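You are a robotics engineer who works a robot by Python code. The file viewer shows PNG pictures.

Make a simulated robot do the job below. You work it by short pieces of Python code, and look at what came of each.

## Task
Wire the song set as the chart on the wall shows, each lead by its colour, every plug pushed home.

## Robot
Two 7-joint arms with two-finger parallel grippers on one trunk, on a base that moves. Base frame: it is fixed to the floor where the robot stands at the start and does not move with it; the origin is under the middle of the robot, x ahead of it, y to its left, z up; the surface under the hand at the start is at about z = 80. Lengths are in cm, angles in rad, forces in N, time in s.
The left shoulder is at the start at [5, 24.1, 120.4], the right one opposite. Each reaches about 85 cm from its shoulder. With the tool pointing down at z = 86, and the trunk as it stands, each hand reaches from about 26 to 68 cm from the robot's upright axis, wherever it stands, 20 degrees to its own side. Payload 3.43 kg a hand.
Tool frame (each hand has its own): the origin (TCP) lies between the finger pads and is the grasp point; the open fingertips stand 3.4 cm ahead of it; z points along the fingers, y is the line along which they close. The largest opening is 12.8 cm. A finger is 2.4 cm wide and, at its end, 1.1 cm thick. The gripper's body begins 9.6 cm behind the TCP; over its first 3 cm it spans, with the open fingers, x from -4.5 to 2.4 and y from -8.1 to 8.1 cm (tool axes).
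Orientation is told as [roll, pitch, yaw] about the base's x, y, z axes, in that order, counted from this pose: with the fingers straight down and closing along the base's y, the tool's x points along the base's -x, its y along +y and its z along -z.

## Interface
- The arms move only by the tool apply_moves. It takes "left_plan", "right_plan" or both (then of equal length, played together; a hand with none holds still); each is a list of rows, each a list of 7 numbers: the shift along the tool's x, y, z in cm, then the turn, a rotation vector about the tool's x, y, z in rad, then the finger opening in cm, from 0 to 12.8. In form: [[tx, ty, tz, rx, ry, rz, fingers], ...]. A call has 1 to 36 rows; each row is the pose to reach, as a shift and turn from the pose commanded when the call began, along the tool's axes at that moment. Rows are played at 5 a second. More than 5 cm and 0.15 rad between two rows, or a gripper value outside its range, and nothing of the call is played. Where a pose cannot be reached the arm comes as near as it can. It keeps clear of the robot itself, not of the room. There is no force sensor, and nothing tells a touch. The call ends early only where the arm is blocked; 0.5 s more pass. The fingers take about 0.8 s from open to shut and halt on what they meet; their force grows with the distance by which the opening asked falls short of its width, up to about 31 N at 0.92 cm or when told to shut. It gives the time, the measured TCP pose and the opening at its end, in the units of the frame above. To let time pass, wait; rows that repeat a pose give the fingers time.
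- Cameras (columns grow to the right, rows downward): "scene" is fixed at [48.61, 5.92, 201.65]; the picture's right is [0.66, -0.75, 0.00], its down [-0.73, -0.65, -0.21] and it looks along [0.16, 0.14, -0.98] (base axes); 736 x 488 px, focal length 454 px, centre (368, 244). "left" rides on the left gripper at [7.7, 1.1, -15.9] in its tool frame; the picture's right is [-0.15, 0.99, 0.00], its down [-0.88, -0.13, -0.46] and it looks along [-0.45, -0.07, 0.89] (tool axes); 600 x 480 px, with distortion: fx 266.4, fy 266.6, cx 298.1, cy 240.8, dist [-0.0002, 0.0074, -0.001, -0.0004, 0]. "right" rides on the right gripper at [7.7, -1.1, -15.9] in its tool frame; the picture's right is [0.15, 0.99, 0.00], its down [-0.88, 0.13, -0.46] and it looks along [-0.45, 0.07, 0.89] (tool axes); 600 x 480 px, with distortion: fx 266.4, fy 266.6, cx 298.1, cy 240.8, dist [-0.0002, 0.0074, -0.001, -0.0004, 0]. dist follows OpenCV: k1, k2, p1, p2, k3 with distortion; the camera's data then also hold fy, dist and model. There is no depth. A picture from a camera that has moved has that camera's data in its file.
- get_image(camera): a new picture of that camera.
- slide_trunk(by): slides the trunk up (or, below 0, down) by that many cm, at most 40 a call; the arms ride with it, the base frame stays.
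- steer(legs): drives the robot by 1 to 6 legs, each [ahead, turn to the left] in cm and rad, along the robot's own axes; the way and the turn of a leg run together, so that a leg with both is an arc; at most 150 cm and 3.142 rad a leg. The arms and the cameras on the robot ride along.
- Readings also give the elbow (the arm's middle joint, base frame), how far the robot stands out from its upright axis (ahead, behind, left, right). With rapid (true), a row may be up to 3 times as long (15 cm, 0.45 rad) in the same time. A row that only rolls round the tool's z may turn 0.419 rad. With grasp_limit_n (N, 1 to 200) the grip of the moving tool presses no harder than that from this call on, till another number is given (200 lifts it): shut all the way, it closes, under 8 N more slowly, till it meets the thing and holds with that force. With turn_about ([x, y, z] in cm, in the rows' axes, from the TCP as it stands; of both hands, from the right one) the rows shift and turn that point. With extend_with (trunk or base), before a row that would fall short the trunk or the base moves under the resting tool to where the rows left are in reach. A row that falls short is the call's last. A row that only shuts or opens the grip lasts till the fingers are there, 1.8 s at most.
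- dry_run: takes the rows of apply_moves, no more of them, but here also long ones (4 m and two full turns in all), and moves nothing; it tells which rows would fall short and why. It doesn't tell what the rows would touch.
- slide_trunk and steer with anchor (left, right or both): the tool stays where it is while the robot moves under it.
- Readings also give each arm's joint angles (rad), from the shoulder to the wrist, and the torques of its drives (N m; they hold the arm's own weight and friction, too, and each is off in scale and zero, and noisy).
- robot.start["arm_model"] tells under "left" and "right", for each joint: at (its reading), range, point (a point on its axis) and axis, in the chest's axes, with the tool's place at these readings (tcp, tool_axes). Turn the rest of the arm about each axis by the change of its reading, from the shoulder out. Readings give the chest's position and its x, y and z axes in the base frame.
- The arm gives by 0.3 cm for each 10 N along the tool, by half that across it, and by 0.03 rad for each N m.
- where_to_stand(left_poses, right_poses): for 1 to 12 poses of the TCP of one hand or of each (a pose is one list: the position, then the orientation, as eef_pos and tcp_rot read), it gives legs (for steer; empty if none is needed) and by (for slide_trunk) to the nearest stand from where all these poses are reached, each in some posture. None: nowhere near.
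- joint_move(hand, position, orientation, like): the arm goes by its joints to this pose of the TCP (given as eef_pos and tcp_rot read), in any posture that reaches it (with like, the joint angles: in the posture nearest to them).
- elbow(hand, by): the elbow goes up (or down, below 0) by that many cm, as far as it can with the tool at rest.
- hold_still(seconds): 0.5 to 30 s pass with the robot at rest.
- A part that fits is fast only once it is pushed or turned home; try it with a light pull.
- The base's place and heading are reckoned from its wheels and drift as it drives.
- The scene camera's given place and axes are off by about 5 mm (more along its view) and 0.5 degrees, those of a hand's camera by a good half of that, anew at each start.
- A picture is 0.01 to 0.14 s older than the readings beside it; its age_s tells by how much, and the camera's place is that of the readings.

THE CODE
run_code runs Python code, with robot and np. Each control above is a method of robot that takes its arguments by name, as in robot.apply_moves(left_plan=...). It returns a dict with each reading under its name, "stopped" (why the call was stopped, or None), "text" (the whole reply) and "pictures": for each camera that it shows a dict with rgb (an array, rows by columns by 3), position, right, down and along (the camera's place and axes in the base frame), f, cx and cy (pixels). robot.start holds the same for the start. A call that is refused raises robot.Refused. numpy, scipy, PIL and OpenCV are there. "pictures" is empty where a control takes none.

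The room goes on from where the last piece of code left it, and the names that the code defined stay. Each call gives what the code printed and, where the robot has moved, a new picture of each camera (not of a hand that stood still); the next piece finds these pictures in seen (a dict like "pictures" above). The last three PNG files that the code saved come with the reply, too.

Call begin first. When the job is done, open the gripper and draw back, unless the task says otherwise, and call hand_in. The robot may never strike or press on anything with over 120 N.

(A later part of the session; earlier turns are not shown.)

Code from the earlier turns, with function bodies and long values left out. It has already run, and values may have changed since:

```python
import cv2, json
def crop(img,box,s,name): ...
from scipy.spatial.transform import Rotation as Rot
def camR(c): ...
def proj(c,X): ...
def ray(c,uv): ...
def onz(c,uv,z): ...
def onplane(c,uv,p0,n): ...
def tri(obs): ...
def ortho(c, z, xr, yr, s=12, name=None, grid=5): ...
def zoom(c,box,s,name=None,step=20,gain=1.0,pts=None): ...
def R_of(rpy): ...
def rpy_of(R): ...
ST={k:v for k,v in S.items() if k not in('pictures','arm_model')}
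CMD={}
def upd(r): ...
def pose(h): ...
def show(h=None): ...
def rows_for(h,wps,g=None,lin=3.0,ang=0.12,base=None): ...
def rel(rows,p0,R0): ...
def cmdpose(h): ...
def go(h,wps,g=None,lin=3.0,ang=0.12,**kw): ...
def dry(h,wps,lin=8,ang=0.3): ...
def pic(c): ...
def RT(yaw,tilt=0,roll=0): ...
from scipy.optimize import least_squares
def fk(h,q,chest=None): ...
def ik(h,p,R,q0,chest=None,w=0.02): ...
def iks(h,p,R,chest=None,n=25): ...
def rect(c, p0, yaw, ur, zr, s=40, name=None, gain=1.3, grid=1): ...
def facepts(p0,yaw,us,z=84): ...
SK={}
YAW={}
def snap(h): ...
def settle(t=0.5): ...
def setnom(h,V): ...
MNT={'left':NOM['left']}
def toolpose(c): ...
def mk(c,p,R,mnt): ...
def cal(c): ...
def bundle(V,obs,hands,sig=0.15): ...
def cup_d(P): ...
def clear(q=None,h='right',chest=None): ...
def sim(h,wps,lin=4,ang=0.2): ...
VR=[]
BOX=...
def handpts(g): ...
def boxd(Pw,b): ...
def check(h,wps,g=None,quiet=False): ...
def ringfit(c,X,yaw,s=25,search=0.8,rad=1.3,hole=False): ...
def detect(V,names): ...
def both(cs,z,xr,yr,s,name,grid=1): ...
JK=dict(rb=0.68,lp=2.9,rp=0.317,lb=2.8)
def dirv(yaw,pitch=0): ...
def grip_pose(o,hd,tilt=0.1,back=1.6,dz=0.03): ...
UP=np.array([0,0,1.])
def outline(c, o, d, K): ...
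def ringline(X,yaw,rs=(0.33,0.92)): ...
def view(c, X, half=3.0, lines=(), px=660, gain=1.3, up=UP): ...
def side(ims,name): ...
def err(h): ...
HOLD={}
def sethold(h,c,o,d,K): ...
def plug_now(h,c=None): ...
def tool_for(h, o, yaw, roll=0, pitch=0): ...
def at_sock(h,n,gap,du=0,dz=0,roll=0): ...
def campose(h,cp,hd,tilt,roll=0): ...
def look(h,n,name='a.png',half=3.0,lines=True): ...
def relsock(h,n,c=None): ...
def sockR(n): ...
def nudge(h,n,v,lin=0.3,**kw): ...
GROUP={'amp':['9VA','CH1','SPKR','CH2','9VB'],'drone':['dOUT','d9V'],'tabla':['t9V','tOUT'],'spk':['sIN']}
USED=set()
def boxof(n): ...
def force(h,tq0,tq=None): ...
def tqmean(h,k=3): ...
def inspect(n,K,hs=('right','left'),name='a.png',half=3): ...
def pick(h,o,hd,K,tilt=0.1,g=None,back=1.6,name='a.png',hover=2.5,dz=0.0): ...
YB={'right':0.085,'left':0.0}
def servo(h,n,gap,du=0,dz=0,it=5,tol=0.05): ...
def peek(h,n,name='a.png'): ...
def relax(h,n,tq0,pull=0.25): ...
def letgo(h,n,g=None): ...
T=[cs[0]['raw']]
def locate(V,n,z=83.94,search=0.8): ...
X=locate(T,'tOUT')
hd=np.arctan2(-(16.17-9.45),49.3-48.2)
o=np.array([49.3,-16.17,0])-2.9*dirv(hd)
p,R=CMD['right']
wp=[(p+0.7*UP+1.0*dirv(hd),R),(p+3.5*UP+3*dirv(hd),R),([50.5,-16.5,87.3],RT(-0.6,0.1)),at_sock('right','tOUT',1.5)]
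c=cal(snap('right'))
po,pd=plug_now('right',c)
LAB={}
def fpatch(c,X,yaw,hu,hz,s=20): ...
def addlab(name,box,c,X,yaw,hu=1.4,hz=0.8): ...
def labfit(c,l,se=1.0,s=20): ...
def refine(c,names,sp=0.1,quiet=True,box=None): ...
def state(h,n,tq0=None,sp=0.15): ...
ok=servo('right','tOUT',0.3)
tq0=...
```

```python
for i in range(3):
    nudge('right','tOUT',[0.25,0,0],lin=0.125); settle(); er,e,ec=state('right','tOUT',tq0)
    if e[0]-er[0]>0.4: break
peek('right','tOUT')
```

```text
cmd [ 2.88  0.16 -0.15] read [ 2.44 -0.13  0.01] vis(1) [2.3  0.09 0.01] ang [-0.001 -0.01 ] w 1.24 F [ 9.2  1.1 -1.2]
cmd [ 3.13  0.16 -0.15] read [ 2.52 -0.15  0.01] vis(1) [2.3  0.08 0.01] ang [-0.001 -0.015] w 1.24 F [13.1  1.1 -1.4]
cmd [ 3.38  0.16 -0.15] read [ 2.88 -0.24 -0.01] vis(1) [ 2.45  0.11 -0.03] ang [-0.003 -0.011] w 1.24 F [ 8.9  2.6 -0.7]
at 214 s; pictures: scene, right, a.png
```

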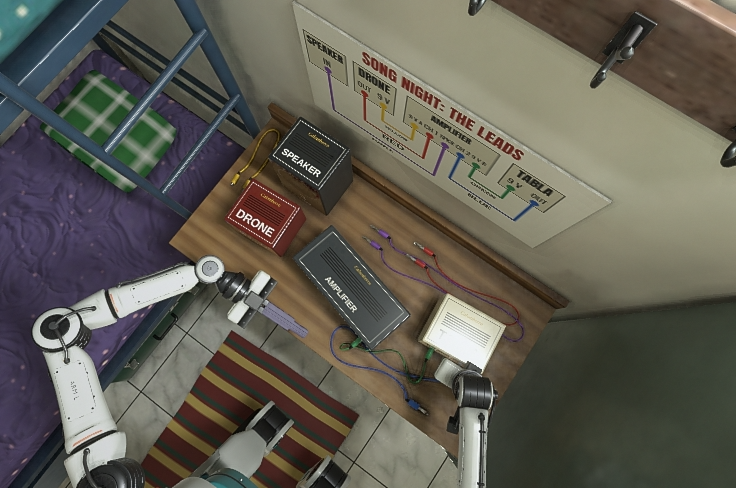

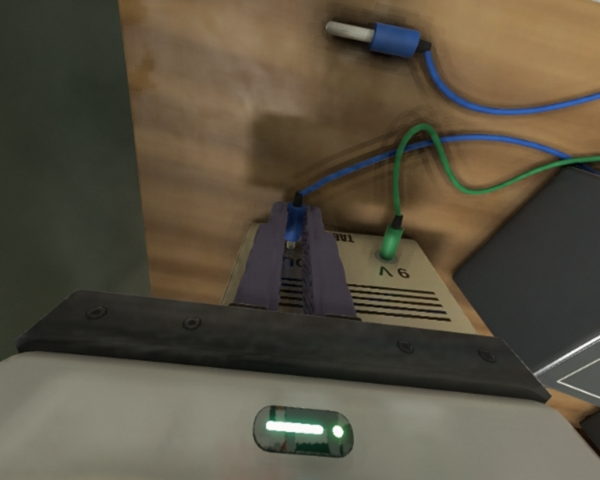

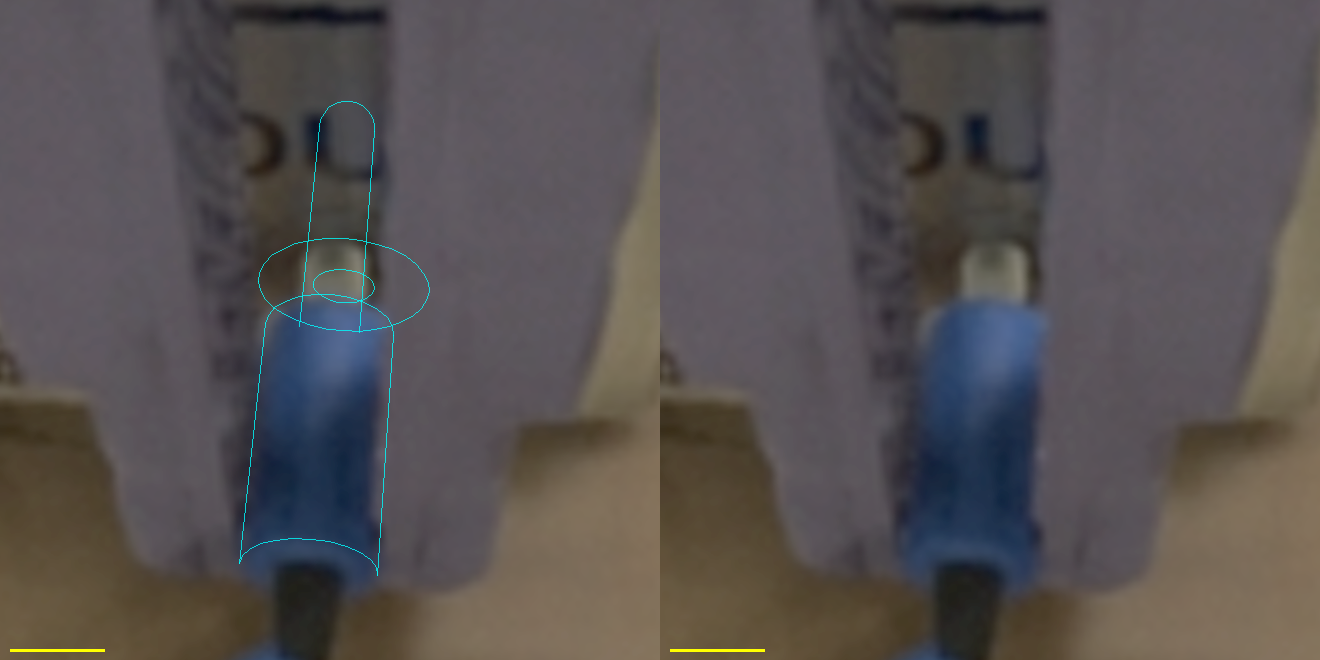

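```python
nudge('right','tOUT',[-0.45,-0.2,0.05],lin=0.15); settle(); state('right','tOUT',tq0)
c=cal(snap('right'))
def line_yaw(c,z,X0,yaw0,us,half=0.8,s=25):
    # best heading of horizontal lines near X0 (on plane z), by sharpness of the profile
    g=c['rgb'].astype(np.float32).mean(2); best=[]
    ys=yaw0+np.arange(-0.12,0.12,0.002)
    for yw in ys:
        A,U=np.meshgrid(np.arange(-half,half,1/s),us,indexing='ij')
        Pw=np.array([X0[0],X0[1],z])+A[...,None]*dirv(yw)+U[...,None]*dirv(yw+np.pi/2)
        uv=proj(c,Pw).astype(np.float32); im=cv2.remap(g,uv[...,0],uv[...,1],cv2.INTER_CUBIC)
        best.append(np.sum(np.diff(im.mean(1))**2))
    return ys[np.argmax(best)]
ortho(c,88,(54,66),(-22,0),55,'a.png',1)
print(line_yaw(c,88,(58.5,-8),0.2,np.linspace(-3.3,3.3,60)))
print(line_yaw(cal(T[1]),88,(57.7,-9),0.2,np.linspace(-3.3,3.3,60)), line_yaw(cal(VR[1]),88,(57.7,-9),0.2,np.linspace(-3.3,3.3,60)))
```

```text
cmd [ 2.93 -0.04 -0.1 ] read [ 2.83 -0.15  0.04] vis(1) [2.42 0.09 0.01] ang [ 0.    -0.003] w 1.24 F [2.4 0.4 2.6]
0.19800000000000012
0.1620000000000001 0.1780000000000001
at 215 s; pictures: scene, a.png
```

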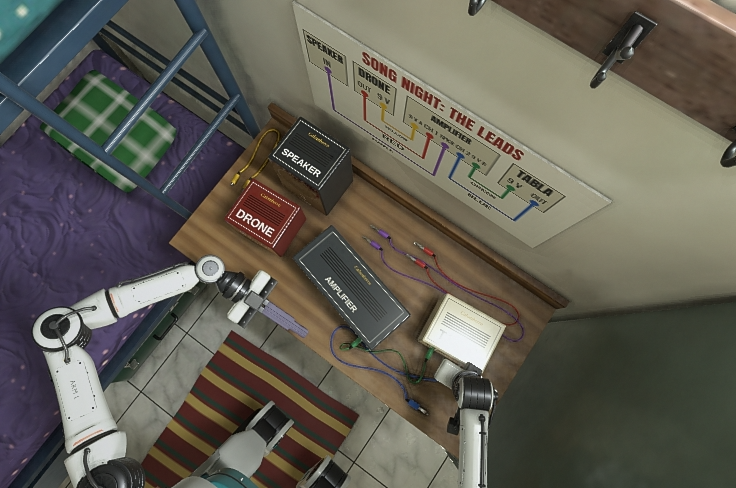

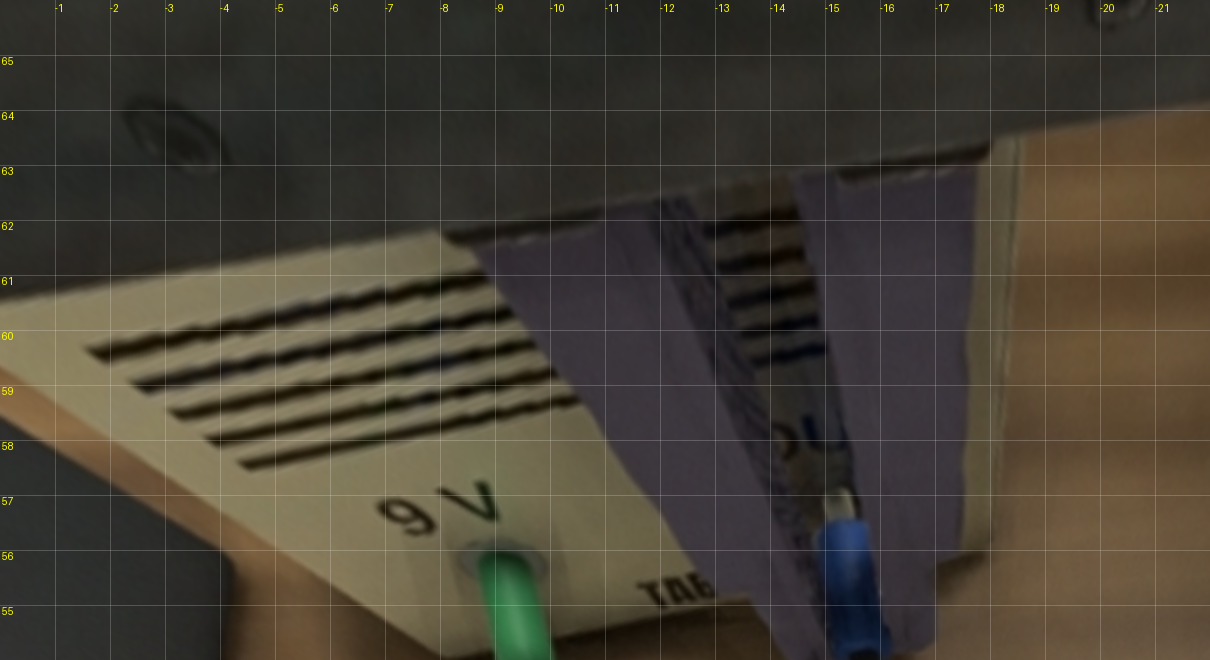

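```python
SK['tOUT']=SK['tOUT']+sockR('tOUT')@[0.75,-0.15,0]; YAW['tOUT']=YAW['t9V']=0.198
SK['t9V']=SK['tOUT']+sockR('tOUT')@[0,8,0]
BOX['tabla'][:3]=[*(SK['tOUT']+sockR('tOUT')@[0,4,0])[:2],0.198]
def turn_about(h,X,dyaw):
    p,R=CMD[h]; Q=Rot.from_euler('z',dyaw).as_matrix(); return go(h,[(X+Q@(p-X),Q@R)],ang=0.01)
turn_about('right',SK['tOUT'],0.033); settle()
c=cal(snap('right')); addlab('t9','tabla',c,SK['tOUT']+sockR('tOUT')@[0,8,2.0],YAW['tOUT'])
state('right','tOUT',tq0)
def tip_pose(X,R): return np.array(X,float)-3.4*R[:,2],R
Rp=RT(-0.98,0.95)
wl=[([41,22,99],RT(-1.3,1.1)),tip_pose([56,6,99],Rp),tip_pose([65,-8,96],Rp)]
check('left',wl,g=0); dry('left',wl); dry('left',wl+[tip_pose([65,-8,91.5],Rp)])
def handdist(pl,pr):
    A=handpts(0)@pl[1].T+pl[0]; B=handpts(1.3)@pr[1].T+pr[0]
    return np.linalg.norm(A[:,None]-B[None],axis=2).min()
print(handdist(tip_pose([65,-8,92.8],Rp),pose('right')))
```

```text
cmd [ 2.18  0.11 -0.1 ] read [ 2.19 -0.12  0.08] vis(1) [ 2.19 -0.12  0.08] ang [-0.005 -0.002] w 1.24 F [2.4 1.7 2.5]
near: {}
every row is in reach
every row is in reach
1.8259874459439696
at 217 s; pictures: scene
```

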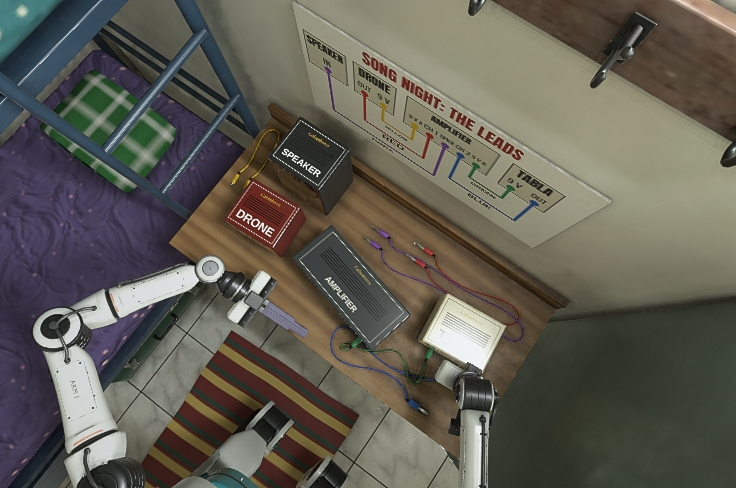

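```python
Rp=RT(-1.05,0.95)
wl=[([41,22,99],RT(-1.3,1.1)),tip_pose([56,8,99],Rp),tip_pose([65.3,-7.3,95],Rp)]
print(handdist(tip_pose([65.3,-7.3,92.8],Rp),pose('right')),handdist(wl[-1],pose('right')))
r=go('left',wl,g=0,lin=2); settle(); show(); err('left'); state('right','tOUT',tq0)
cl=cal(snap('left'))
cs_=snap('scene')
ortho(cl,92.2,(54,76),(-22,2),45,'a.png',2)
```

```text
3.0345192579037517 3.4263078409543284
left pos [63.7, -4.95, 96.99] rot [0.001, -0.953, -1.049] w 0.0 elb [29.92, 29.23, 113.07] q [1.604, 0.229, -1.71, 0.92, 2.192, -0.63, -0.646] tq [17.28, 0.51, 5.58, -0.44, 0.19, 0.78, -0.02]
right pos [57.02, -15.19, 87.01] rot [0.003, -0.097, 0.194] w 1.24 elb [29.16, -31.21, 114.35] q [1.658, 0.288, -1.845, 0.925, 1.752, -1.335, 0.422] tq [18.32, -0.19, 5.66, -1.71, -0.11, 0.86, 0.02]
t 222.2 base [-5.91, -0.05, -0.002] chest [-5.93, -0.11, 112.33]
left pos err [-0.224 -0.049  0.012] rot err [-0.002 -0.002  0.002] w 0.0 tq [17.28, 0.51, 5.58, -0.44, 0.19, 0.78, -0.02]
cmd [ 2.18  0.11 -0.1 ] read [ 2.19 -0.11  0.09] vis(1) [ 2.19 -0.11  0.09] ang [-0.005 -0.   ] w 1.24 F [3.2 1.5 2.1]
at 222 s; pictures: scene, left, a.png
```

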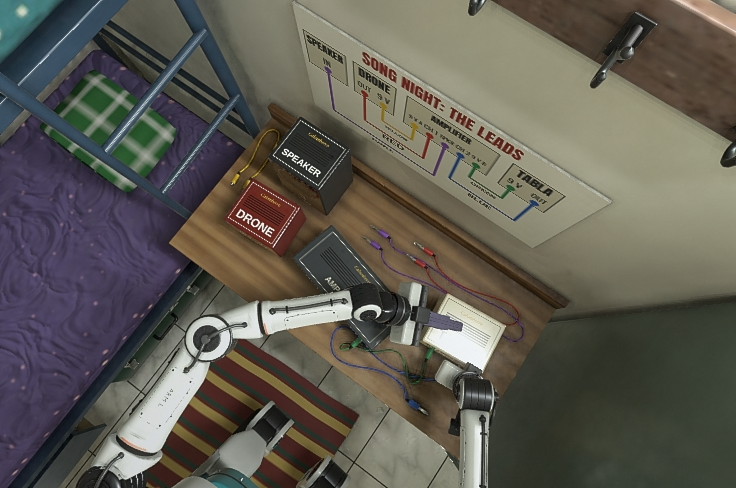

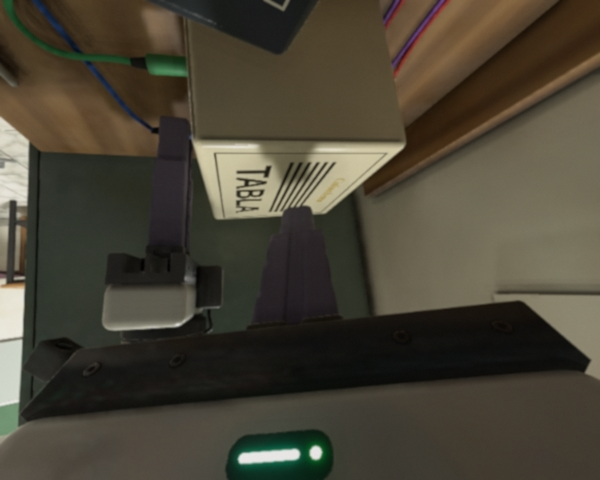

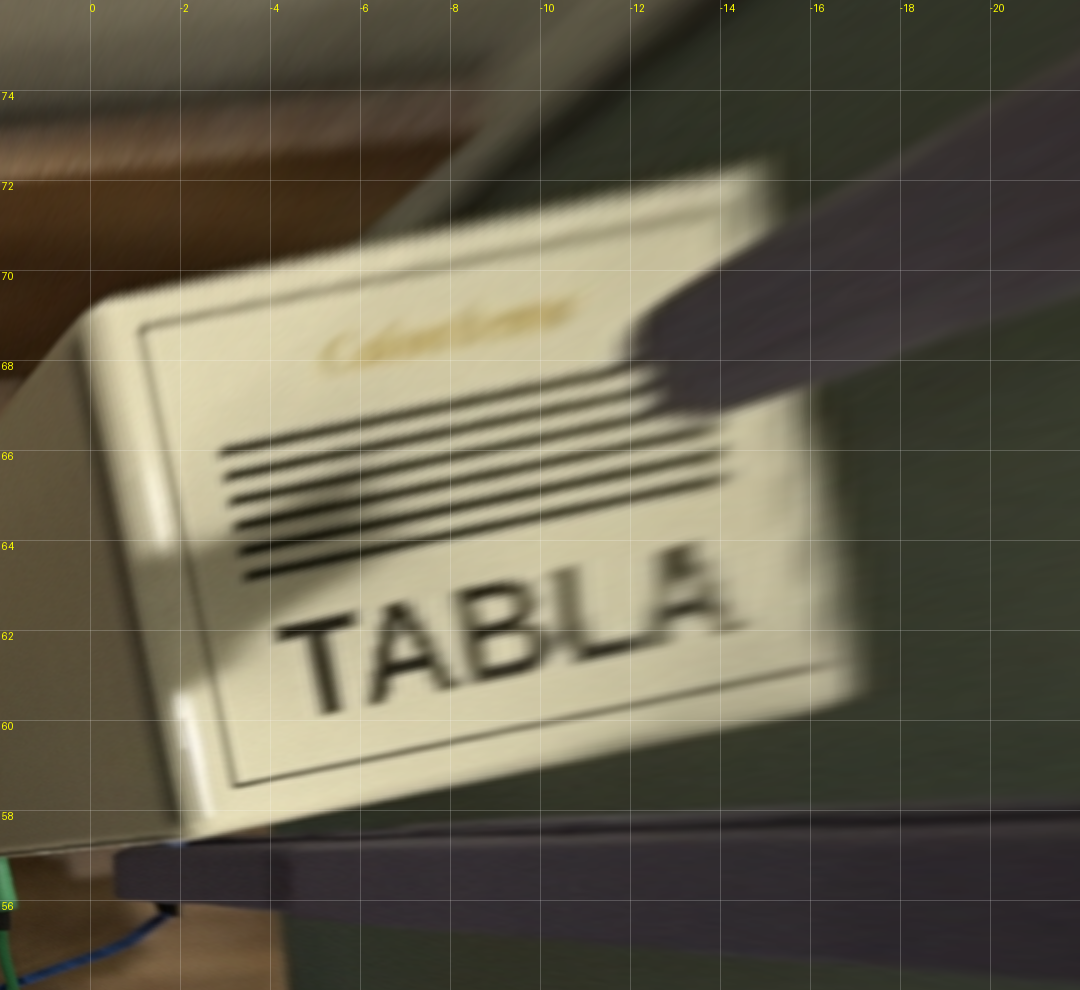

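```python
def press(h,Fz=18,step=0.25,maxn=16,first=0.0):
    p,R=CMD[h]
    if first: go(h,[(p-first*UP,R)],lin=0.5)
    t0=tqmean(h)
    for i in range(maxn):
        p,R=CMD[h]; go(h,[(p-step*UP,R)],lin=step/2); settle()
        F=force(h,t0); pp,_=pose(h); print('z cmd %.2f read %.2f F'%(CMD[h][0][2],pp[2]),F.round(1))
        if -F[2]>Fz or pp[2]-CMD[h][0][2]>1.0: break
    return t0
tl0=press('left',17,first=1.5)
state('right','tOUT',tq0)
```

```text
z cmd 95.23 read 95.22 F [ 0.2 -0.4 -0.1]
z cmd 94.98 read 95.14 F [-0.3  0.4  0.3]
z cmd 94.73 read 95.03 F [ 0.1 -0.  -2.8]
z cmd 94.48 read 94.91 F [-0.3 -0.  -6.2]
z cmd 94.23 read 94.90 F [-0.5  0.5 -8.3]
z cmd 93.98 read 94.89 F [ -1.    0.3 -12. ]
z cmd 93.73 read 94.87 F [ -1.    0.5 -15.6]
cmd [ 2.18  0.11 -0.1 ] read [ 2.11 -0.11  0.05] vis(1) [ 2.19 -0.1   0.06] ang [-0.008 -0.004] w 1.24 F [-0.1  2.   5.1]
at 233 s; pictures: scene, left
```

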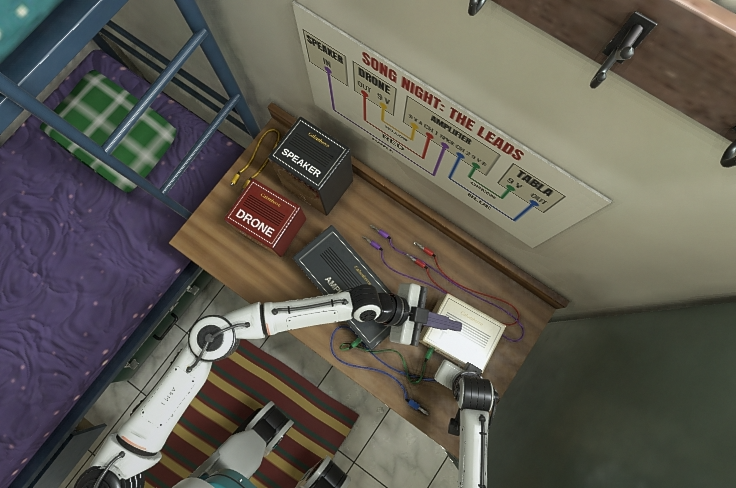

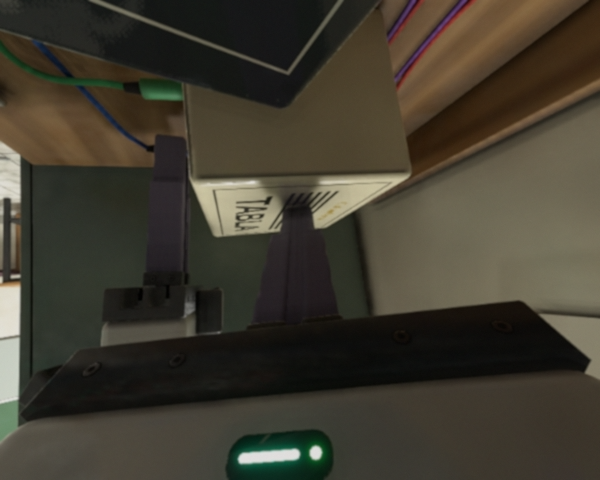

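```python
nudge('right','tOUT',[0.3,-0.1,-0.12],lin=0.15); settle(); state('right','tOUT',tq0)
for i in range(9):
    nudge('right','tOUT',[0.22,0,0],lin=0.11); settle(); er,e,ec=state('right','tOUT',tq0)
    if e[0]-er[0]>0.3 or ec[0]-er[0]>1.2: break
peek('right','tOUT')
```

```text
cmd [ 2.48  0.01 -0.22] read [ 2.19 -0.11  0.1 ] vis(1) [ 2.16 -0.12  0.1 ] ang [-0.006 -0.005] w 1.24 F [4.5 0.9 1.3]
cmd [ 2.7   0.01 -0.22] read [ 2.24 -0.11  0.06] vis(1) [ 2.19 -0.1   0.06] ang [-0.007 -0.011] w 1.24 F [10.7  1.8  0.3]
cmd [ 2.92  0.01 -0.22] read [ 2.14 -0.13  0.06] vis(1) [ 2.21 -0.11  0.07] ang [-0.005 -0.015] w 1.24 F [13.1  1.6 -0.3]
cmd [ 3.14  0.01 -0.22] read [ 2.6  -0.1   0.01] vis(1) [ 2.63 -0.08  0.01] ang [-0.005 -0.012] w 1.24 F [9.9 0.9 0.9]
cmd [ 3.36  0.01 -0.22] read [ 2.74 -0.04  0.06] vis(1) [ 2.8  -0.11  0.05] ang [-0.006 -0.01 ] w 1.24 F [9.8 1.5 0.9]
cmd [ 3.58  0.01 -0.22] read [ 3.   -0.1   0.04] vis(1) [ 3.03 -0.1   0.05] ang [-0.004 -0.011] w 1.24 F [10.   1.4  0.9]
cmd [ 3.8   0.01 -0.22] read [ 3.2  -0.1   0.03] vis(1) [ 3.19 -0.11  0.03] ang [-0.005 -0.012] w 1.24 F [10.1  0.7  1. ]
cmd [ 4.02  0.01 -0.22] read [ 3.16 -0.09  0.06] vis(1) [ 3.19 -0.12  0.06] ang [-0.003 -0.015] w 1.24 F [14.4  1.1  0.1]
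cmd [ 4.24  0.01 -0.22] read [ 3.33 -0.28  0.05] vis(1) [ 3.28 -0.11  0.06] ang [-0.001 -0.016] w 1.24 F [15.2  2.8 -0.1]
cmd [ 4.46  0.01 -0.22] read [ 3.69 -0.35 -0.01] vis(1) [ 3.43 -0.06 -0.01] ang [-0.001 -0.017] w 1.24 F [15.5  3.6  0.1]
at 244 s; pictures: scene, right, a.png
```

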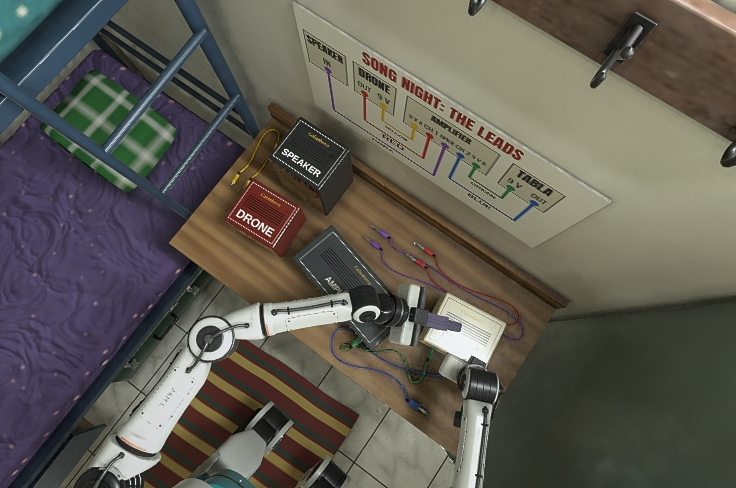

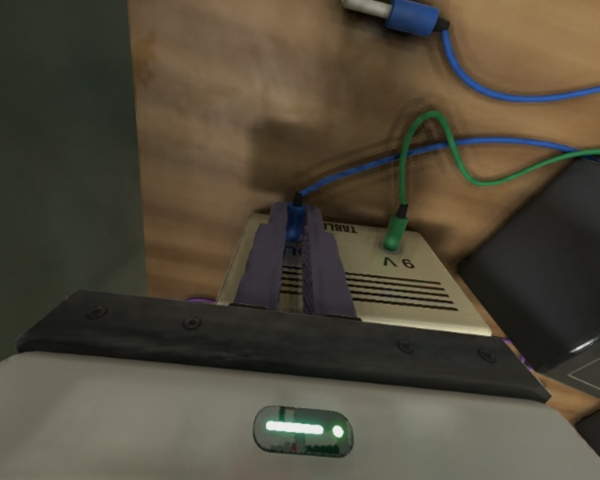

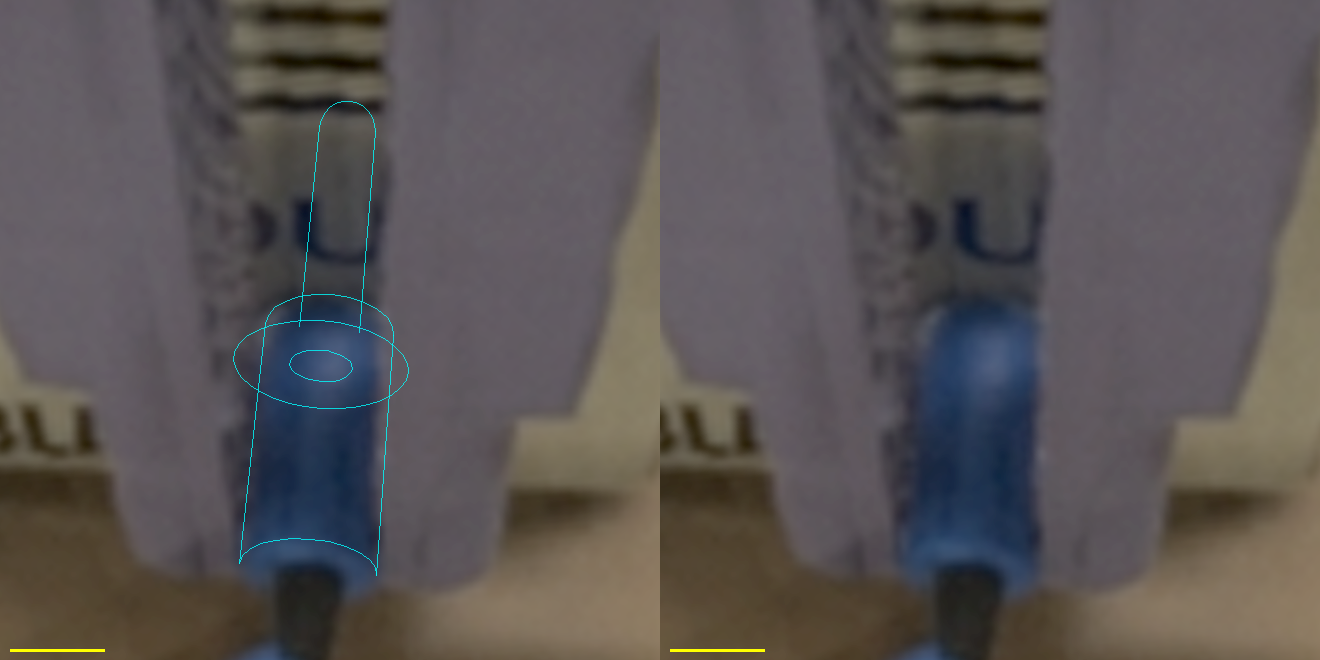

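```python
nudge('right','tOUT',[-0.4,-0.2,0.05],lin=0.15); settle()
relax('right','tOUT',tq0)
letgo('right','tOUT')
p,R=CMD['left']; go('left',[(p+4*UP,R),(p+[-7,3,7],R)],lin=1); settle()
c=cal(snap('right')); yw=line_yaw(c,88,(58.8,-8),0.2,np.linspace(-3.3,3.3,60)); print(yw)
SK['tOUT']=SK['tOUT']+sockR('tOUT')@[0.62,-0.25,0]; YAW['tOUT']=YAW['t9V']=yw; LAB.clear()
cs=inspect('tOUT',JK)
```

```text
cmd [ 4.06 -0.19 -0.17] read [ 3.65 -0.25  0.07] vis(1) [ 3.4  -0.08  0.06] ang [ 0.001 -0.008] w 1.24 F [5.7 1.2 2.9]
cmd [ 3.65 -0.19 -0.17] read [ 3.58 -0.38  0.1 ] vis(1) [ 3.36 -0.1   0.1 ] ang [-0.001 -0.   ] w 1.24 F [-1.1 -1.1  3.2]
pull cmd [ 3.4  -0.19 -0.17] read [ 3.5  -0.31  0.05] vis(1) [ 3.35 -0.09  0.06] ang [-0.003  0.007] w 1.24 F [-7.3 -1.1  5.9]
cmd [ 3.85 -0.19 -0.17] read [ 3.5  -0.34  0.05] vis(1) [ 3.33 -0.1   0.06] ang [-0.001 -0.005] w 1.24 F [ 4.5 -2.4  2. ]
0.21800000000000014
at 257 s; pictures: scene, right, left, a.png
```

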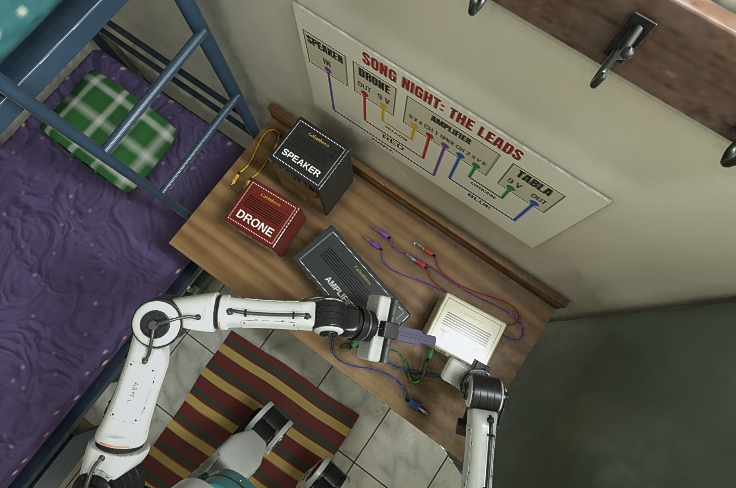

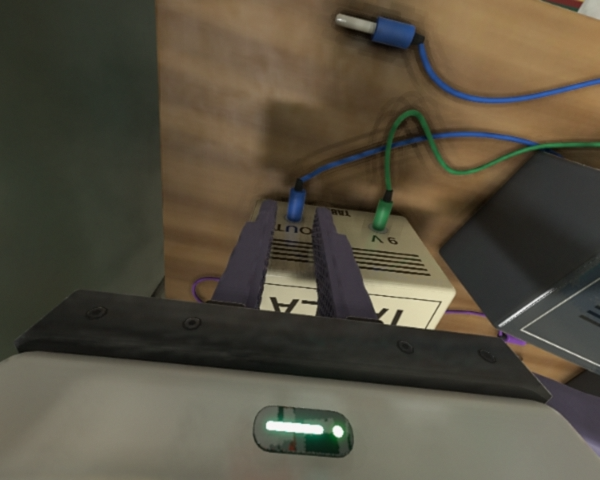

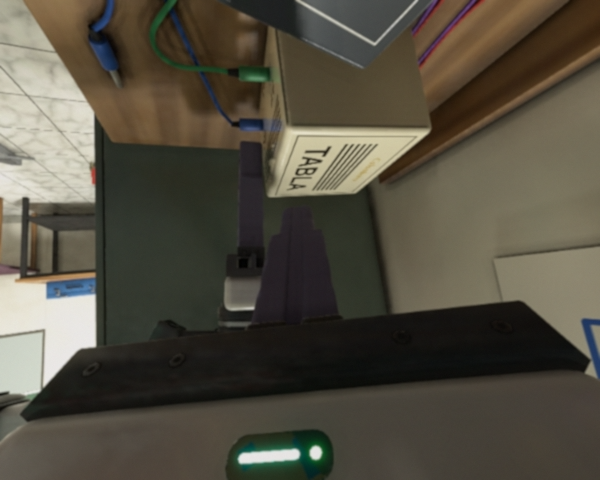

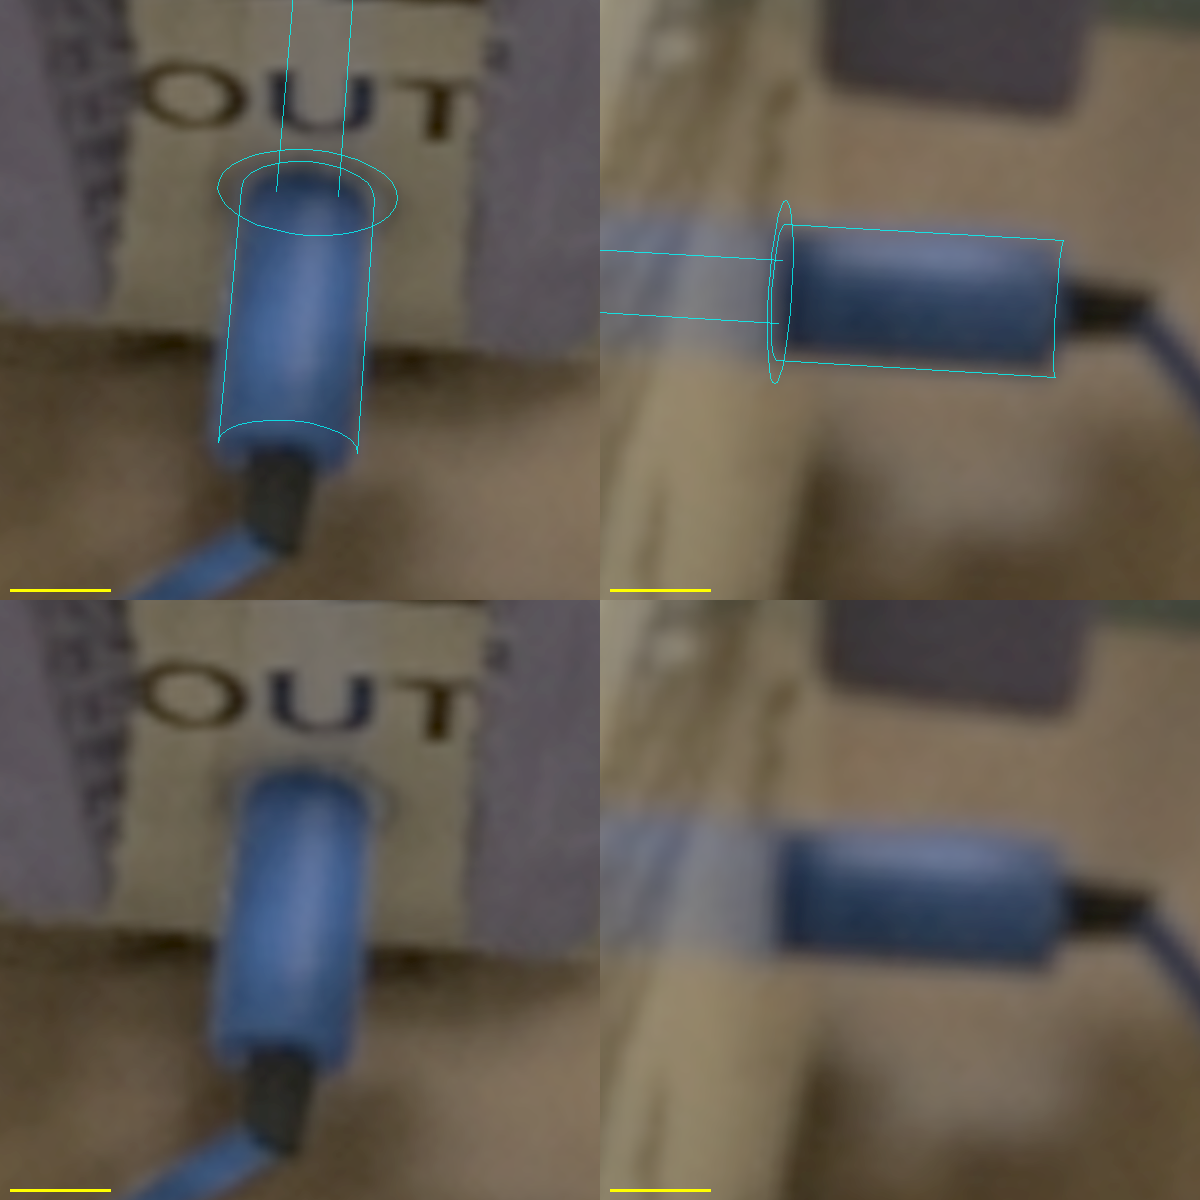

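```python
SK['t9V']=SK['tOUT']+sockR('tOUT')@[0,8,0]
BOX['tabla'][:3]=[*(SK['tOUT']+sockR('tOUT')@[0,4,0])[:2],YAW['tOUT']]
lp=campose('left',[39.5,44,90],-1.45,1.2)
wl=[([48,14,101],RT(-1.2,1.0)),([41,27,99],RT(-1.35,1.1)),lp]
if check('left',wl,g=0)>1.5: go('left',wl,g=0)
wp=[([52,-15,92],RT(0,0.1),2.8),([45,-12,88],RT(-1.4,0.1),6)]
sim('right',wp)
if check('right',wp)>1: go('right',wp)
settle(); print(clear())
c=cal(snap('right')); ortho(c,80.68,(40,52),(-19,-5),70,'b.png',1)
```

```text
near: {'drone': (2.85, [40.4, 26.9, 91.7])}
sim: cupboard clearance 3.5 err 0.0 end q [ 1.746  0.382 -1.895  1.477  1.697 -1.41   2.458] elbow [ 28.241 -33.992 118.187]
near: {'tabla': (1.86, [56.7, -15.1, 91.0])}
4.4
at 265 s; pictures: scene, right, left, b.png
```

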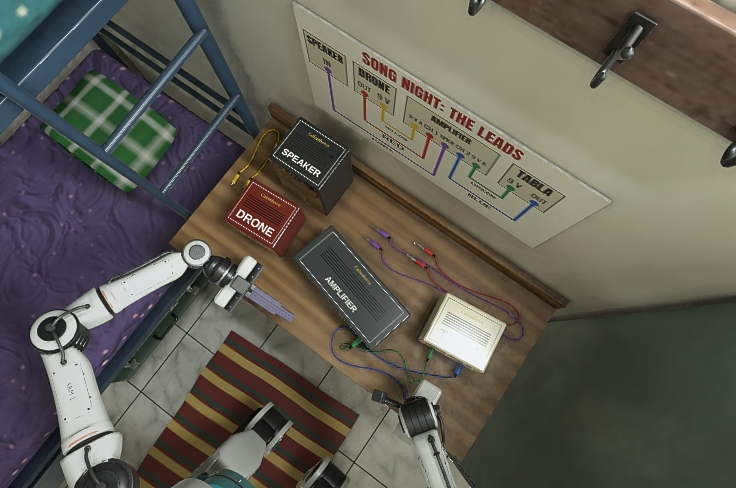

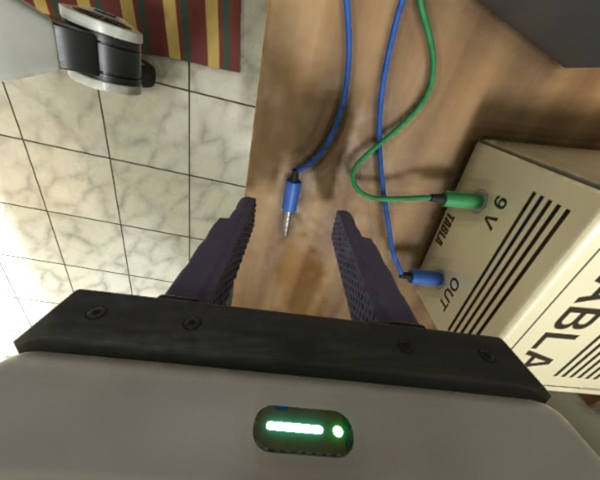

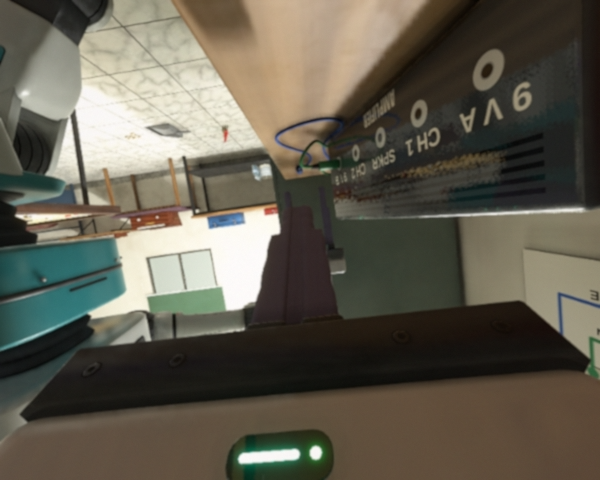

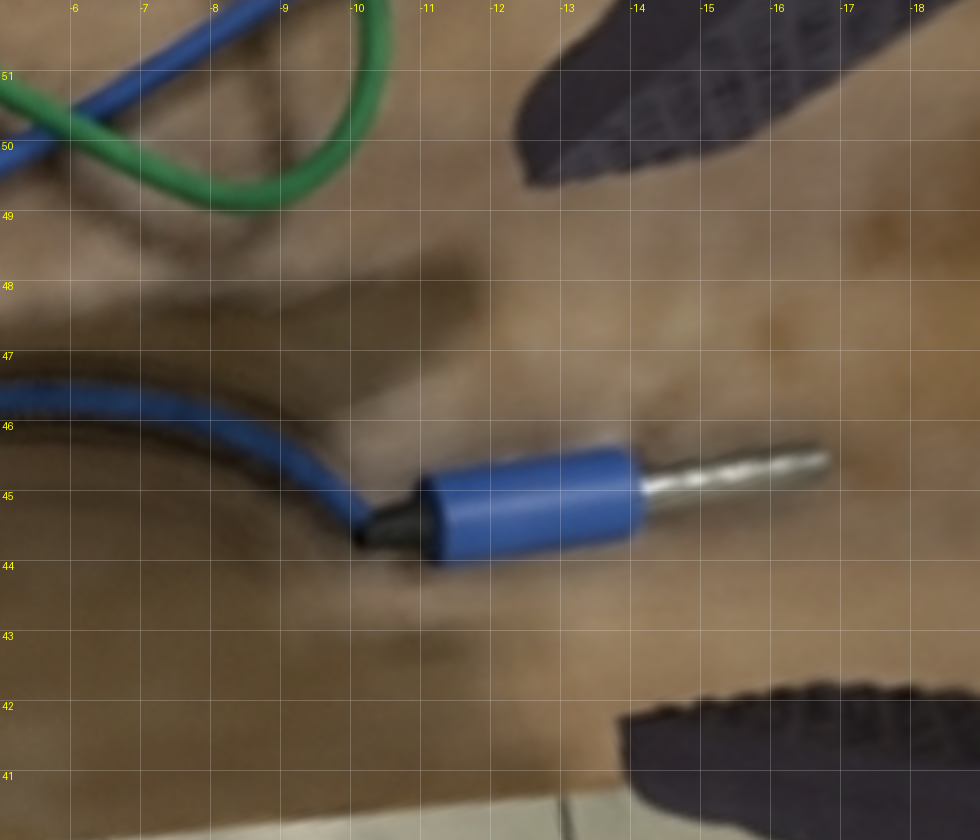

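```python
hd=np.arctan2(-(16.85-10.05),45.4-44.35); o=np.array([45.4,-16.85,0])-3.0*dirv(hd); print(hd,o)
YB['right']=0.06
H3=pick('right',o,hd,JK,g=2.9,dz=0.06)
```

```text
-1.4175945122680003 [ 44.942 -13.885   0.   ]
cup 4.2
err [ 0.018 -0.13   0.29 ]
grip off [ 0.019 -0.023  0.235] w 1.27
in hand [-1.596  0.06   3.293] [-0.995 -0.001  0.099]
at 270 s; pictures: scene, right, a.png
```

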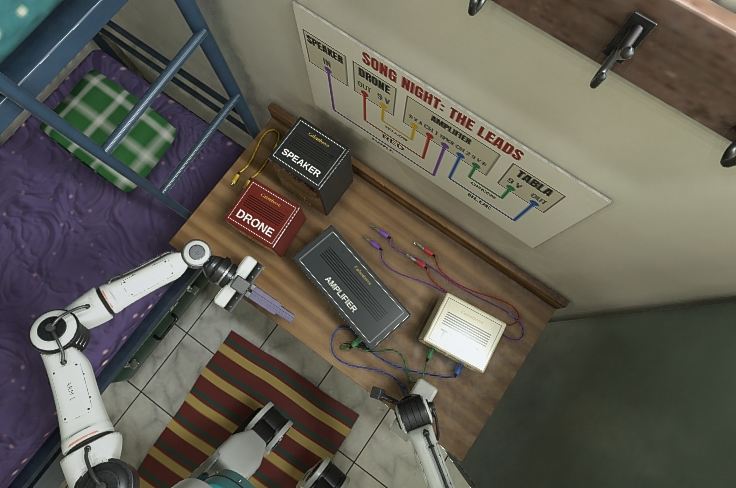

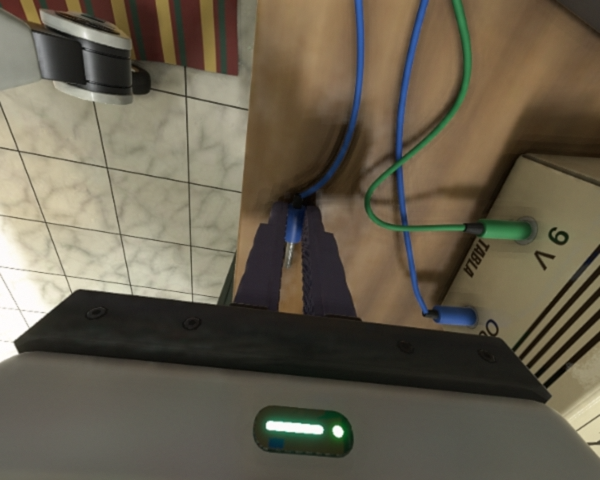

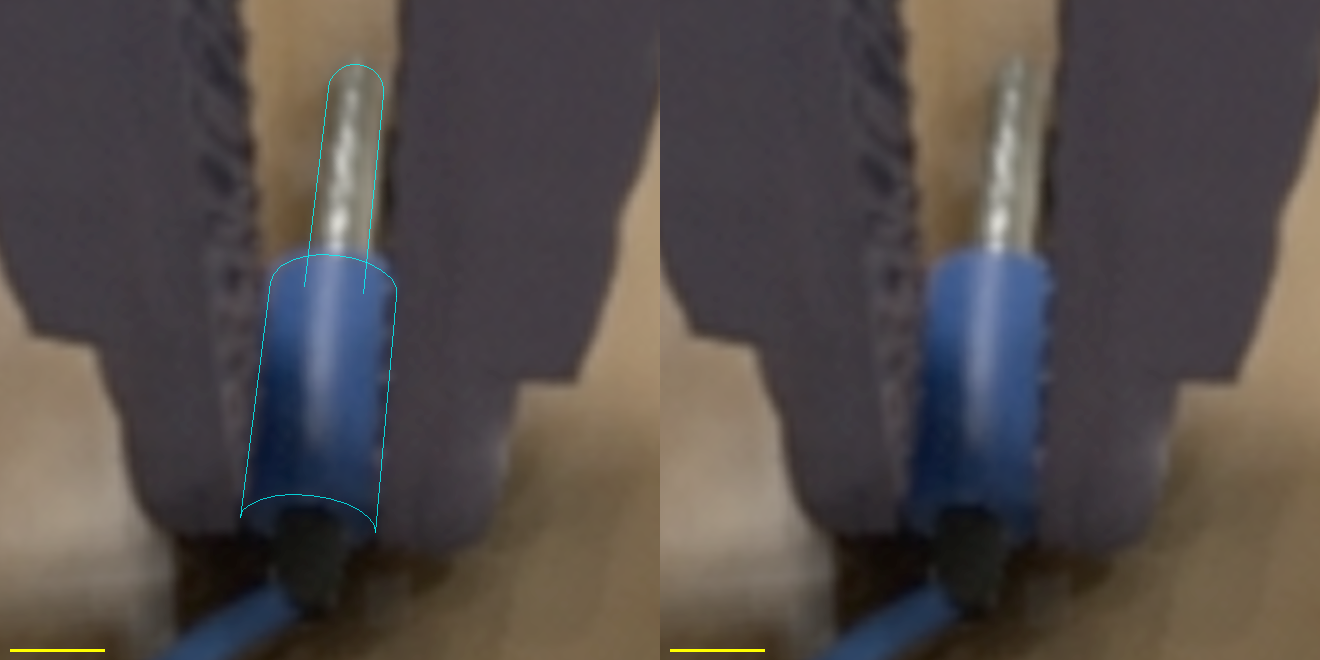

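```python
def touchdown(h,g,maxn=6,Fz=3.0):
    t0=tqmean(h,2)
    for i in range(maxn):
        p,R=CMD[h]; go(h,[(p-0.12*UP,R)],g=g,lin=0.06); settle()
        F=force(h,t0); c=cal(snap(h)); low=(c['p']+c['R']@[1.2,0,3.4])[2]
        print('corner z %.2f F'%low,F.round(1))
        if -F[2]>Fz or low<79.9: break
def closeon(h,o,K,name='a.png'):
    p,R=CMD[h]; go(h,[(p,R)],g=0); settle()
    c=cal(snap(h)); print('w',ST[h+'_gripper_width'],'corner z',(c['p']+c['R']@[1.2,0,3.4])[2])
    o=np.array([o[0],o[1],80+K['rb']])
    d=-c['R'][:,0].copy(); d[2]=0; d/=np.linalg.norm(d)
    ot=c['R'].T@(o-c['p']); y=c['R'][:,1]; o=o+y*(YB[h]-ot[1]); o[2]=80+K['rb']
    sethold(h,c,o,d,K)
    side([view(c,o-0.5*d,3.5,outline(c,o,d,K)),view(c,o-0.5*d,3.5)],name)
    return c
p,R=CMD['right']; go('right',[(p,R)],g=2.4); settle()
touchdown('right',2.4)
H3=closeon('right',o+0.05*dirv(hd),JK)
```

```text
corner z 80.17 F [-0.   0.1 -0. ]
corner z 80.04 F [-0.1  0.5 -0.9]
corner z 80.03 F [-0.8  1.8 -3.4]
w 1.25 corner z 79.9715442588633
in hand [-1.791  0.06   2.988] [-0.995 -0.     0.1  ]
at 277 s; pictures: scene, a.png
```

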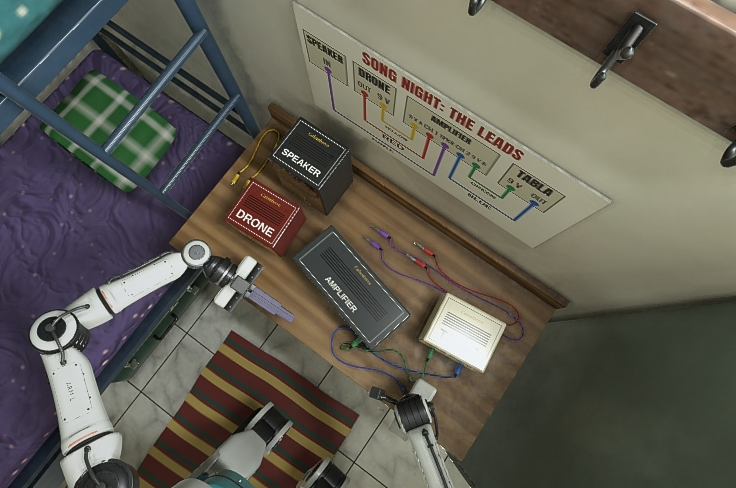

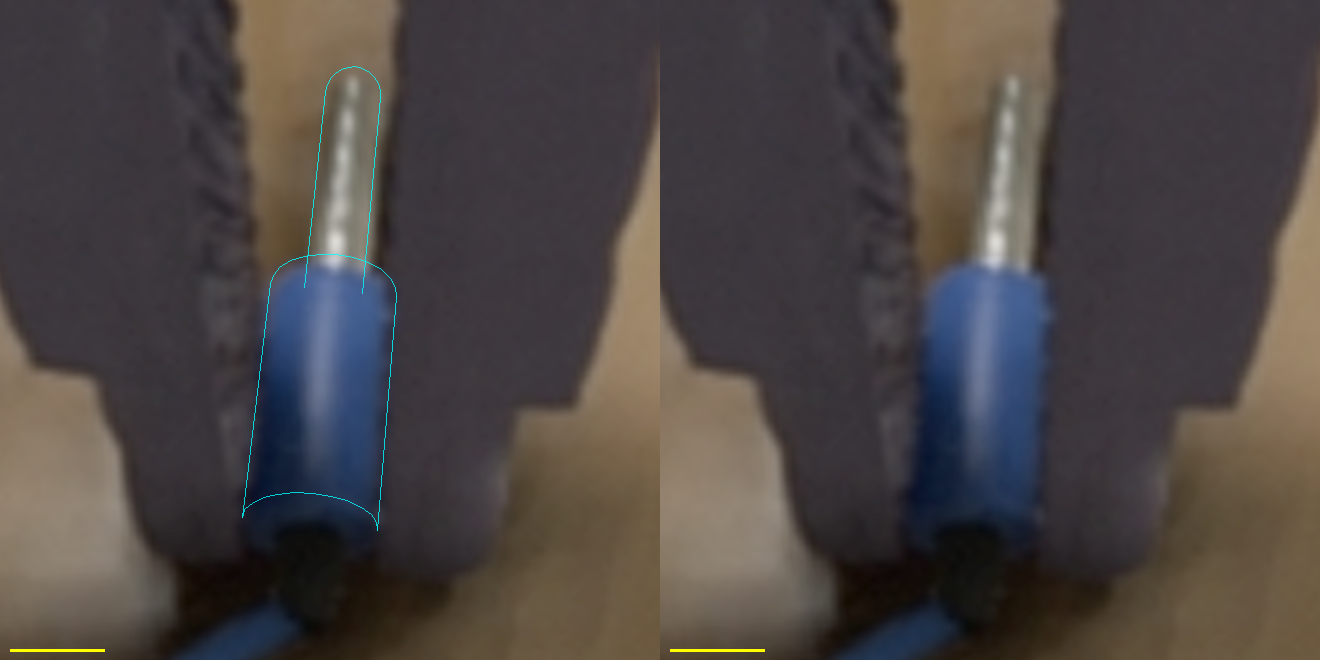

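```python
HOLD['right']['o']=np.array([-1.67,0.06,3.03])
p,R=CMD['right']
pa,Ra=at_sock('right','CH2',1.8)
wp=[(p+3*UP,R),([43,-6,94],RT(-1.0,0.1)),([41,8,96],RT(-0.3,0.1)),(pa+5*UP+[-0.5,1,0],Ra),(pa,Ra)]
sim('right',wp); check('right',wp[1:])
go('right',wp[:1],lin=1); go('right',wp[1:],lin=2); settle(); state('right','CH2')
c1,c2=look('right','CH2',half=3.5)
```

```text
sim: cupboard clearance 4.2 err 0.0 end q [ 1.62  -0.33  -1.79   0.912  1.655 -1.395  1.376] elbow [ 27.629 -12.278 114.562]
near: {'table': (0.79, [44.5, -11.2, 84.3])}
cmd [-1.8  0.   0. ] read [-2.19 -0.36  5.75] vis(2) [-2.16 -0.32  5.77] ang [-0.031 -0.001] w 1.25
tip rel socket: depth -2.19 left -0.36 up 5.75 dir yaw err -0.031 pitch -0.001
at 283 s; pictures: scene, right, a.png
```

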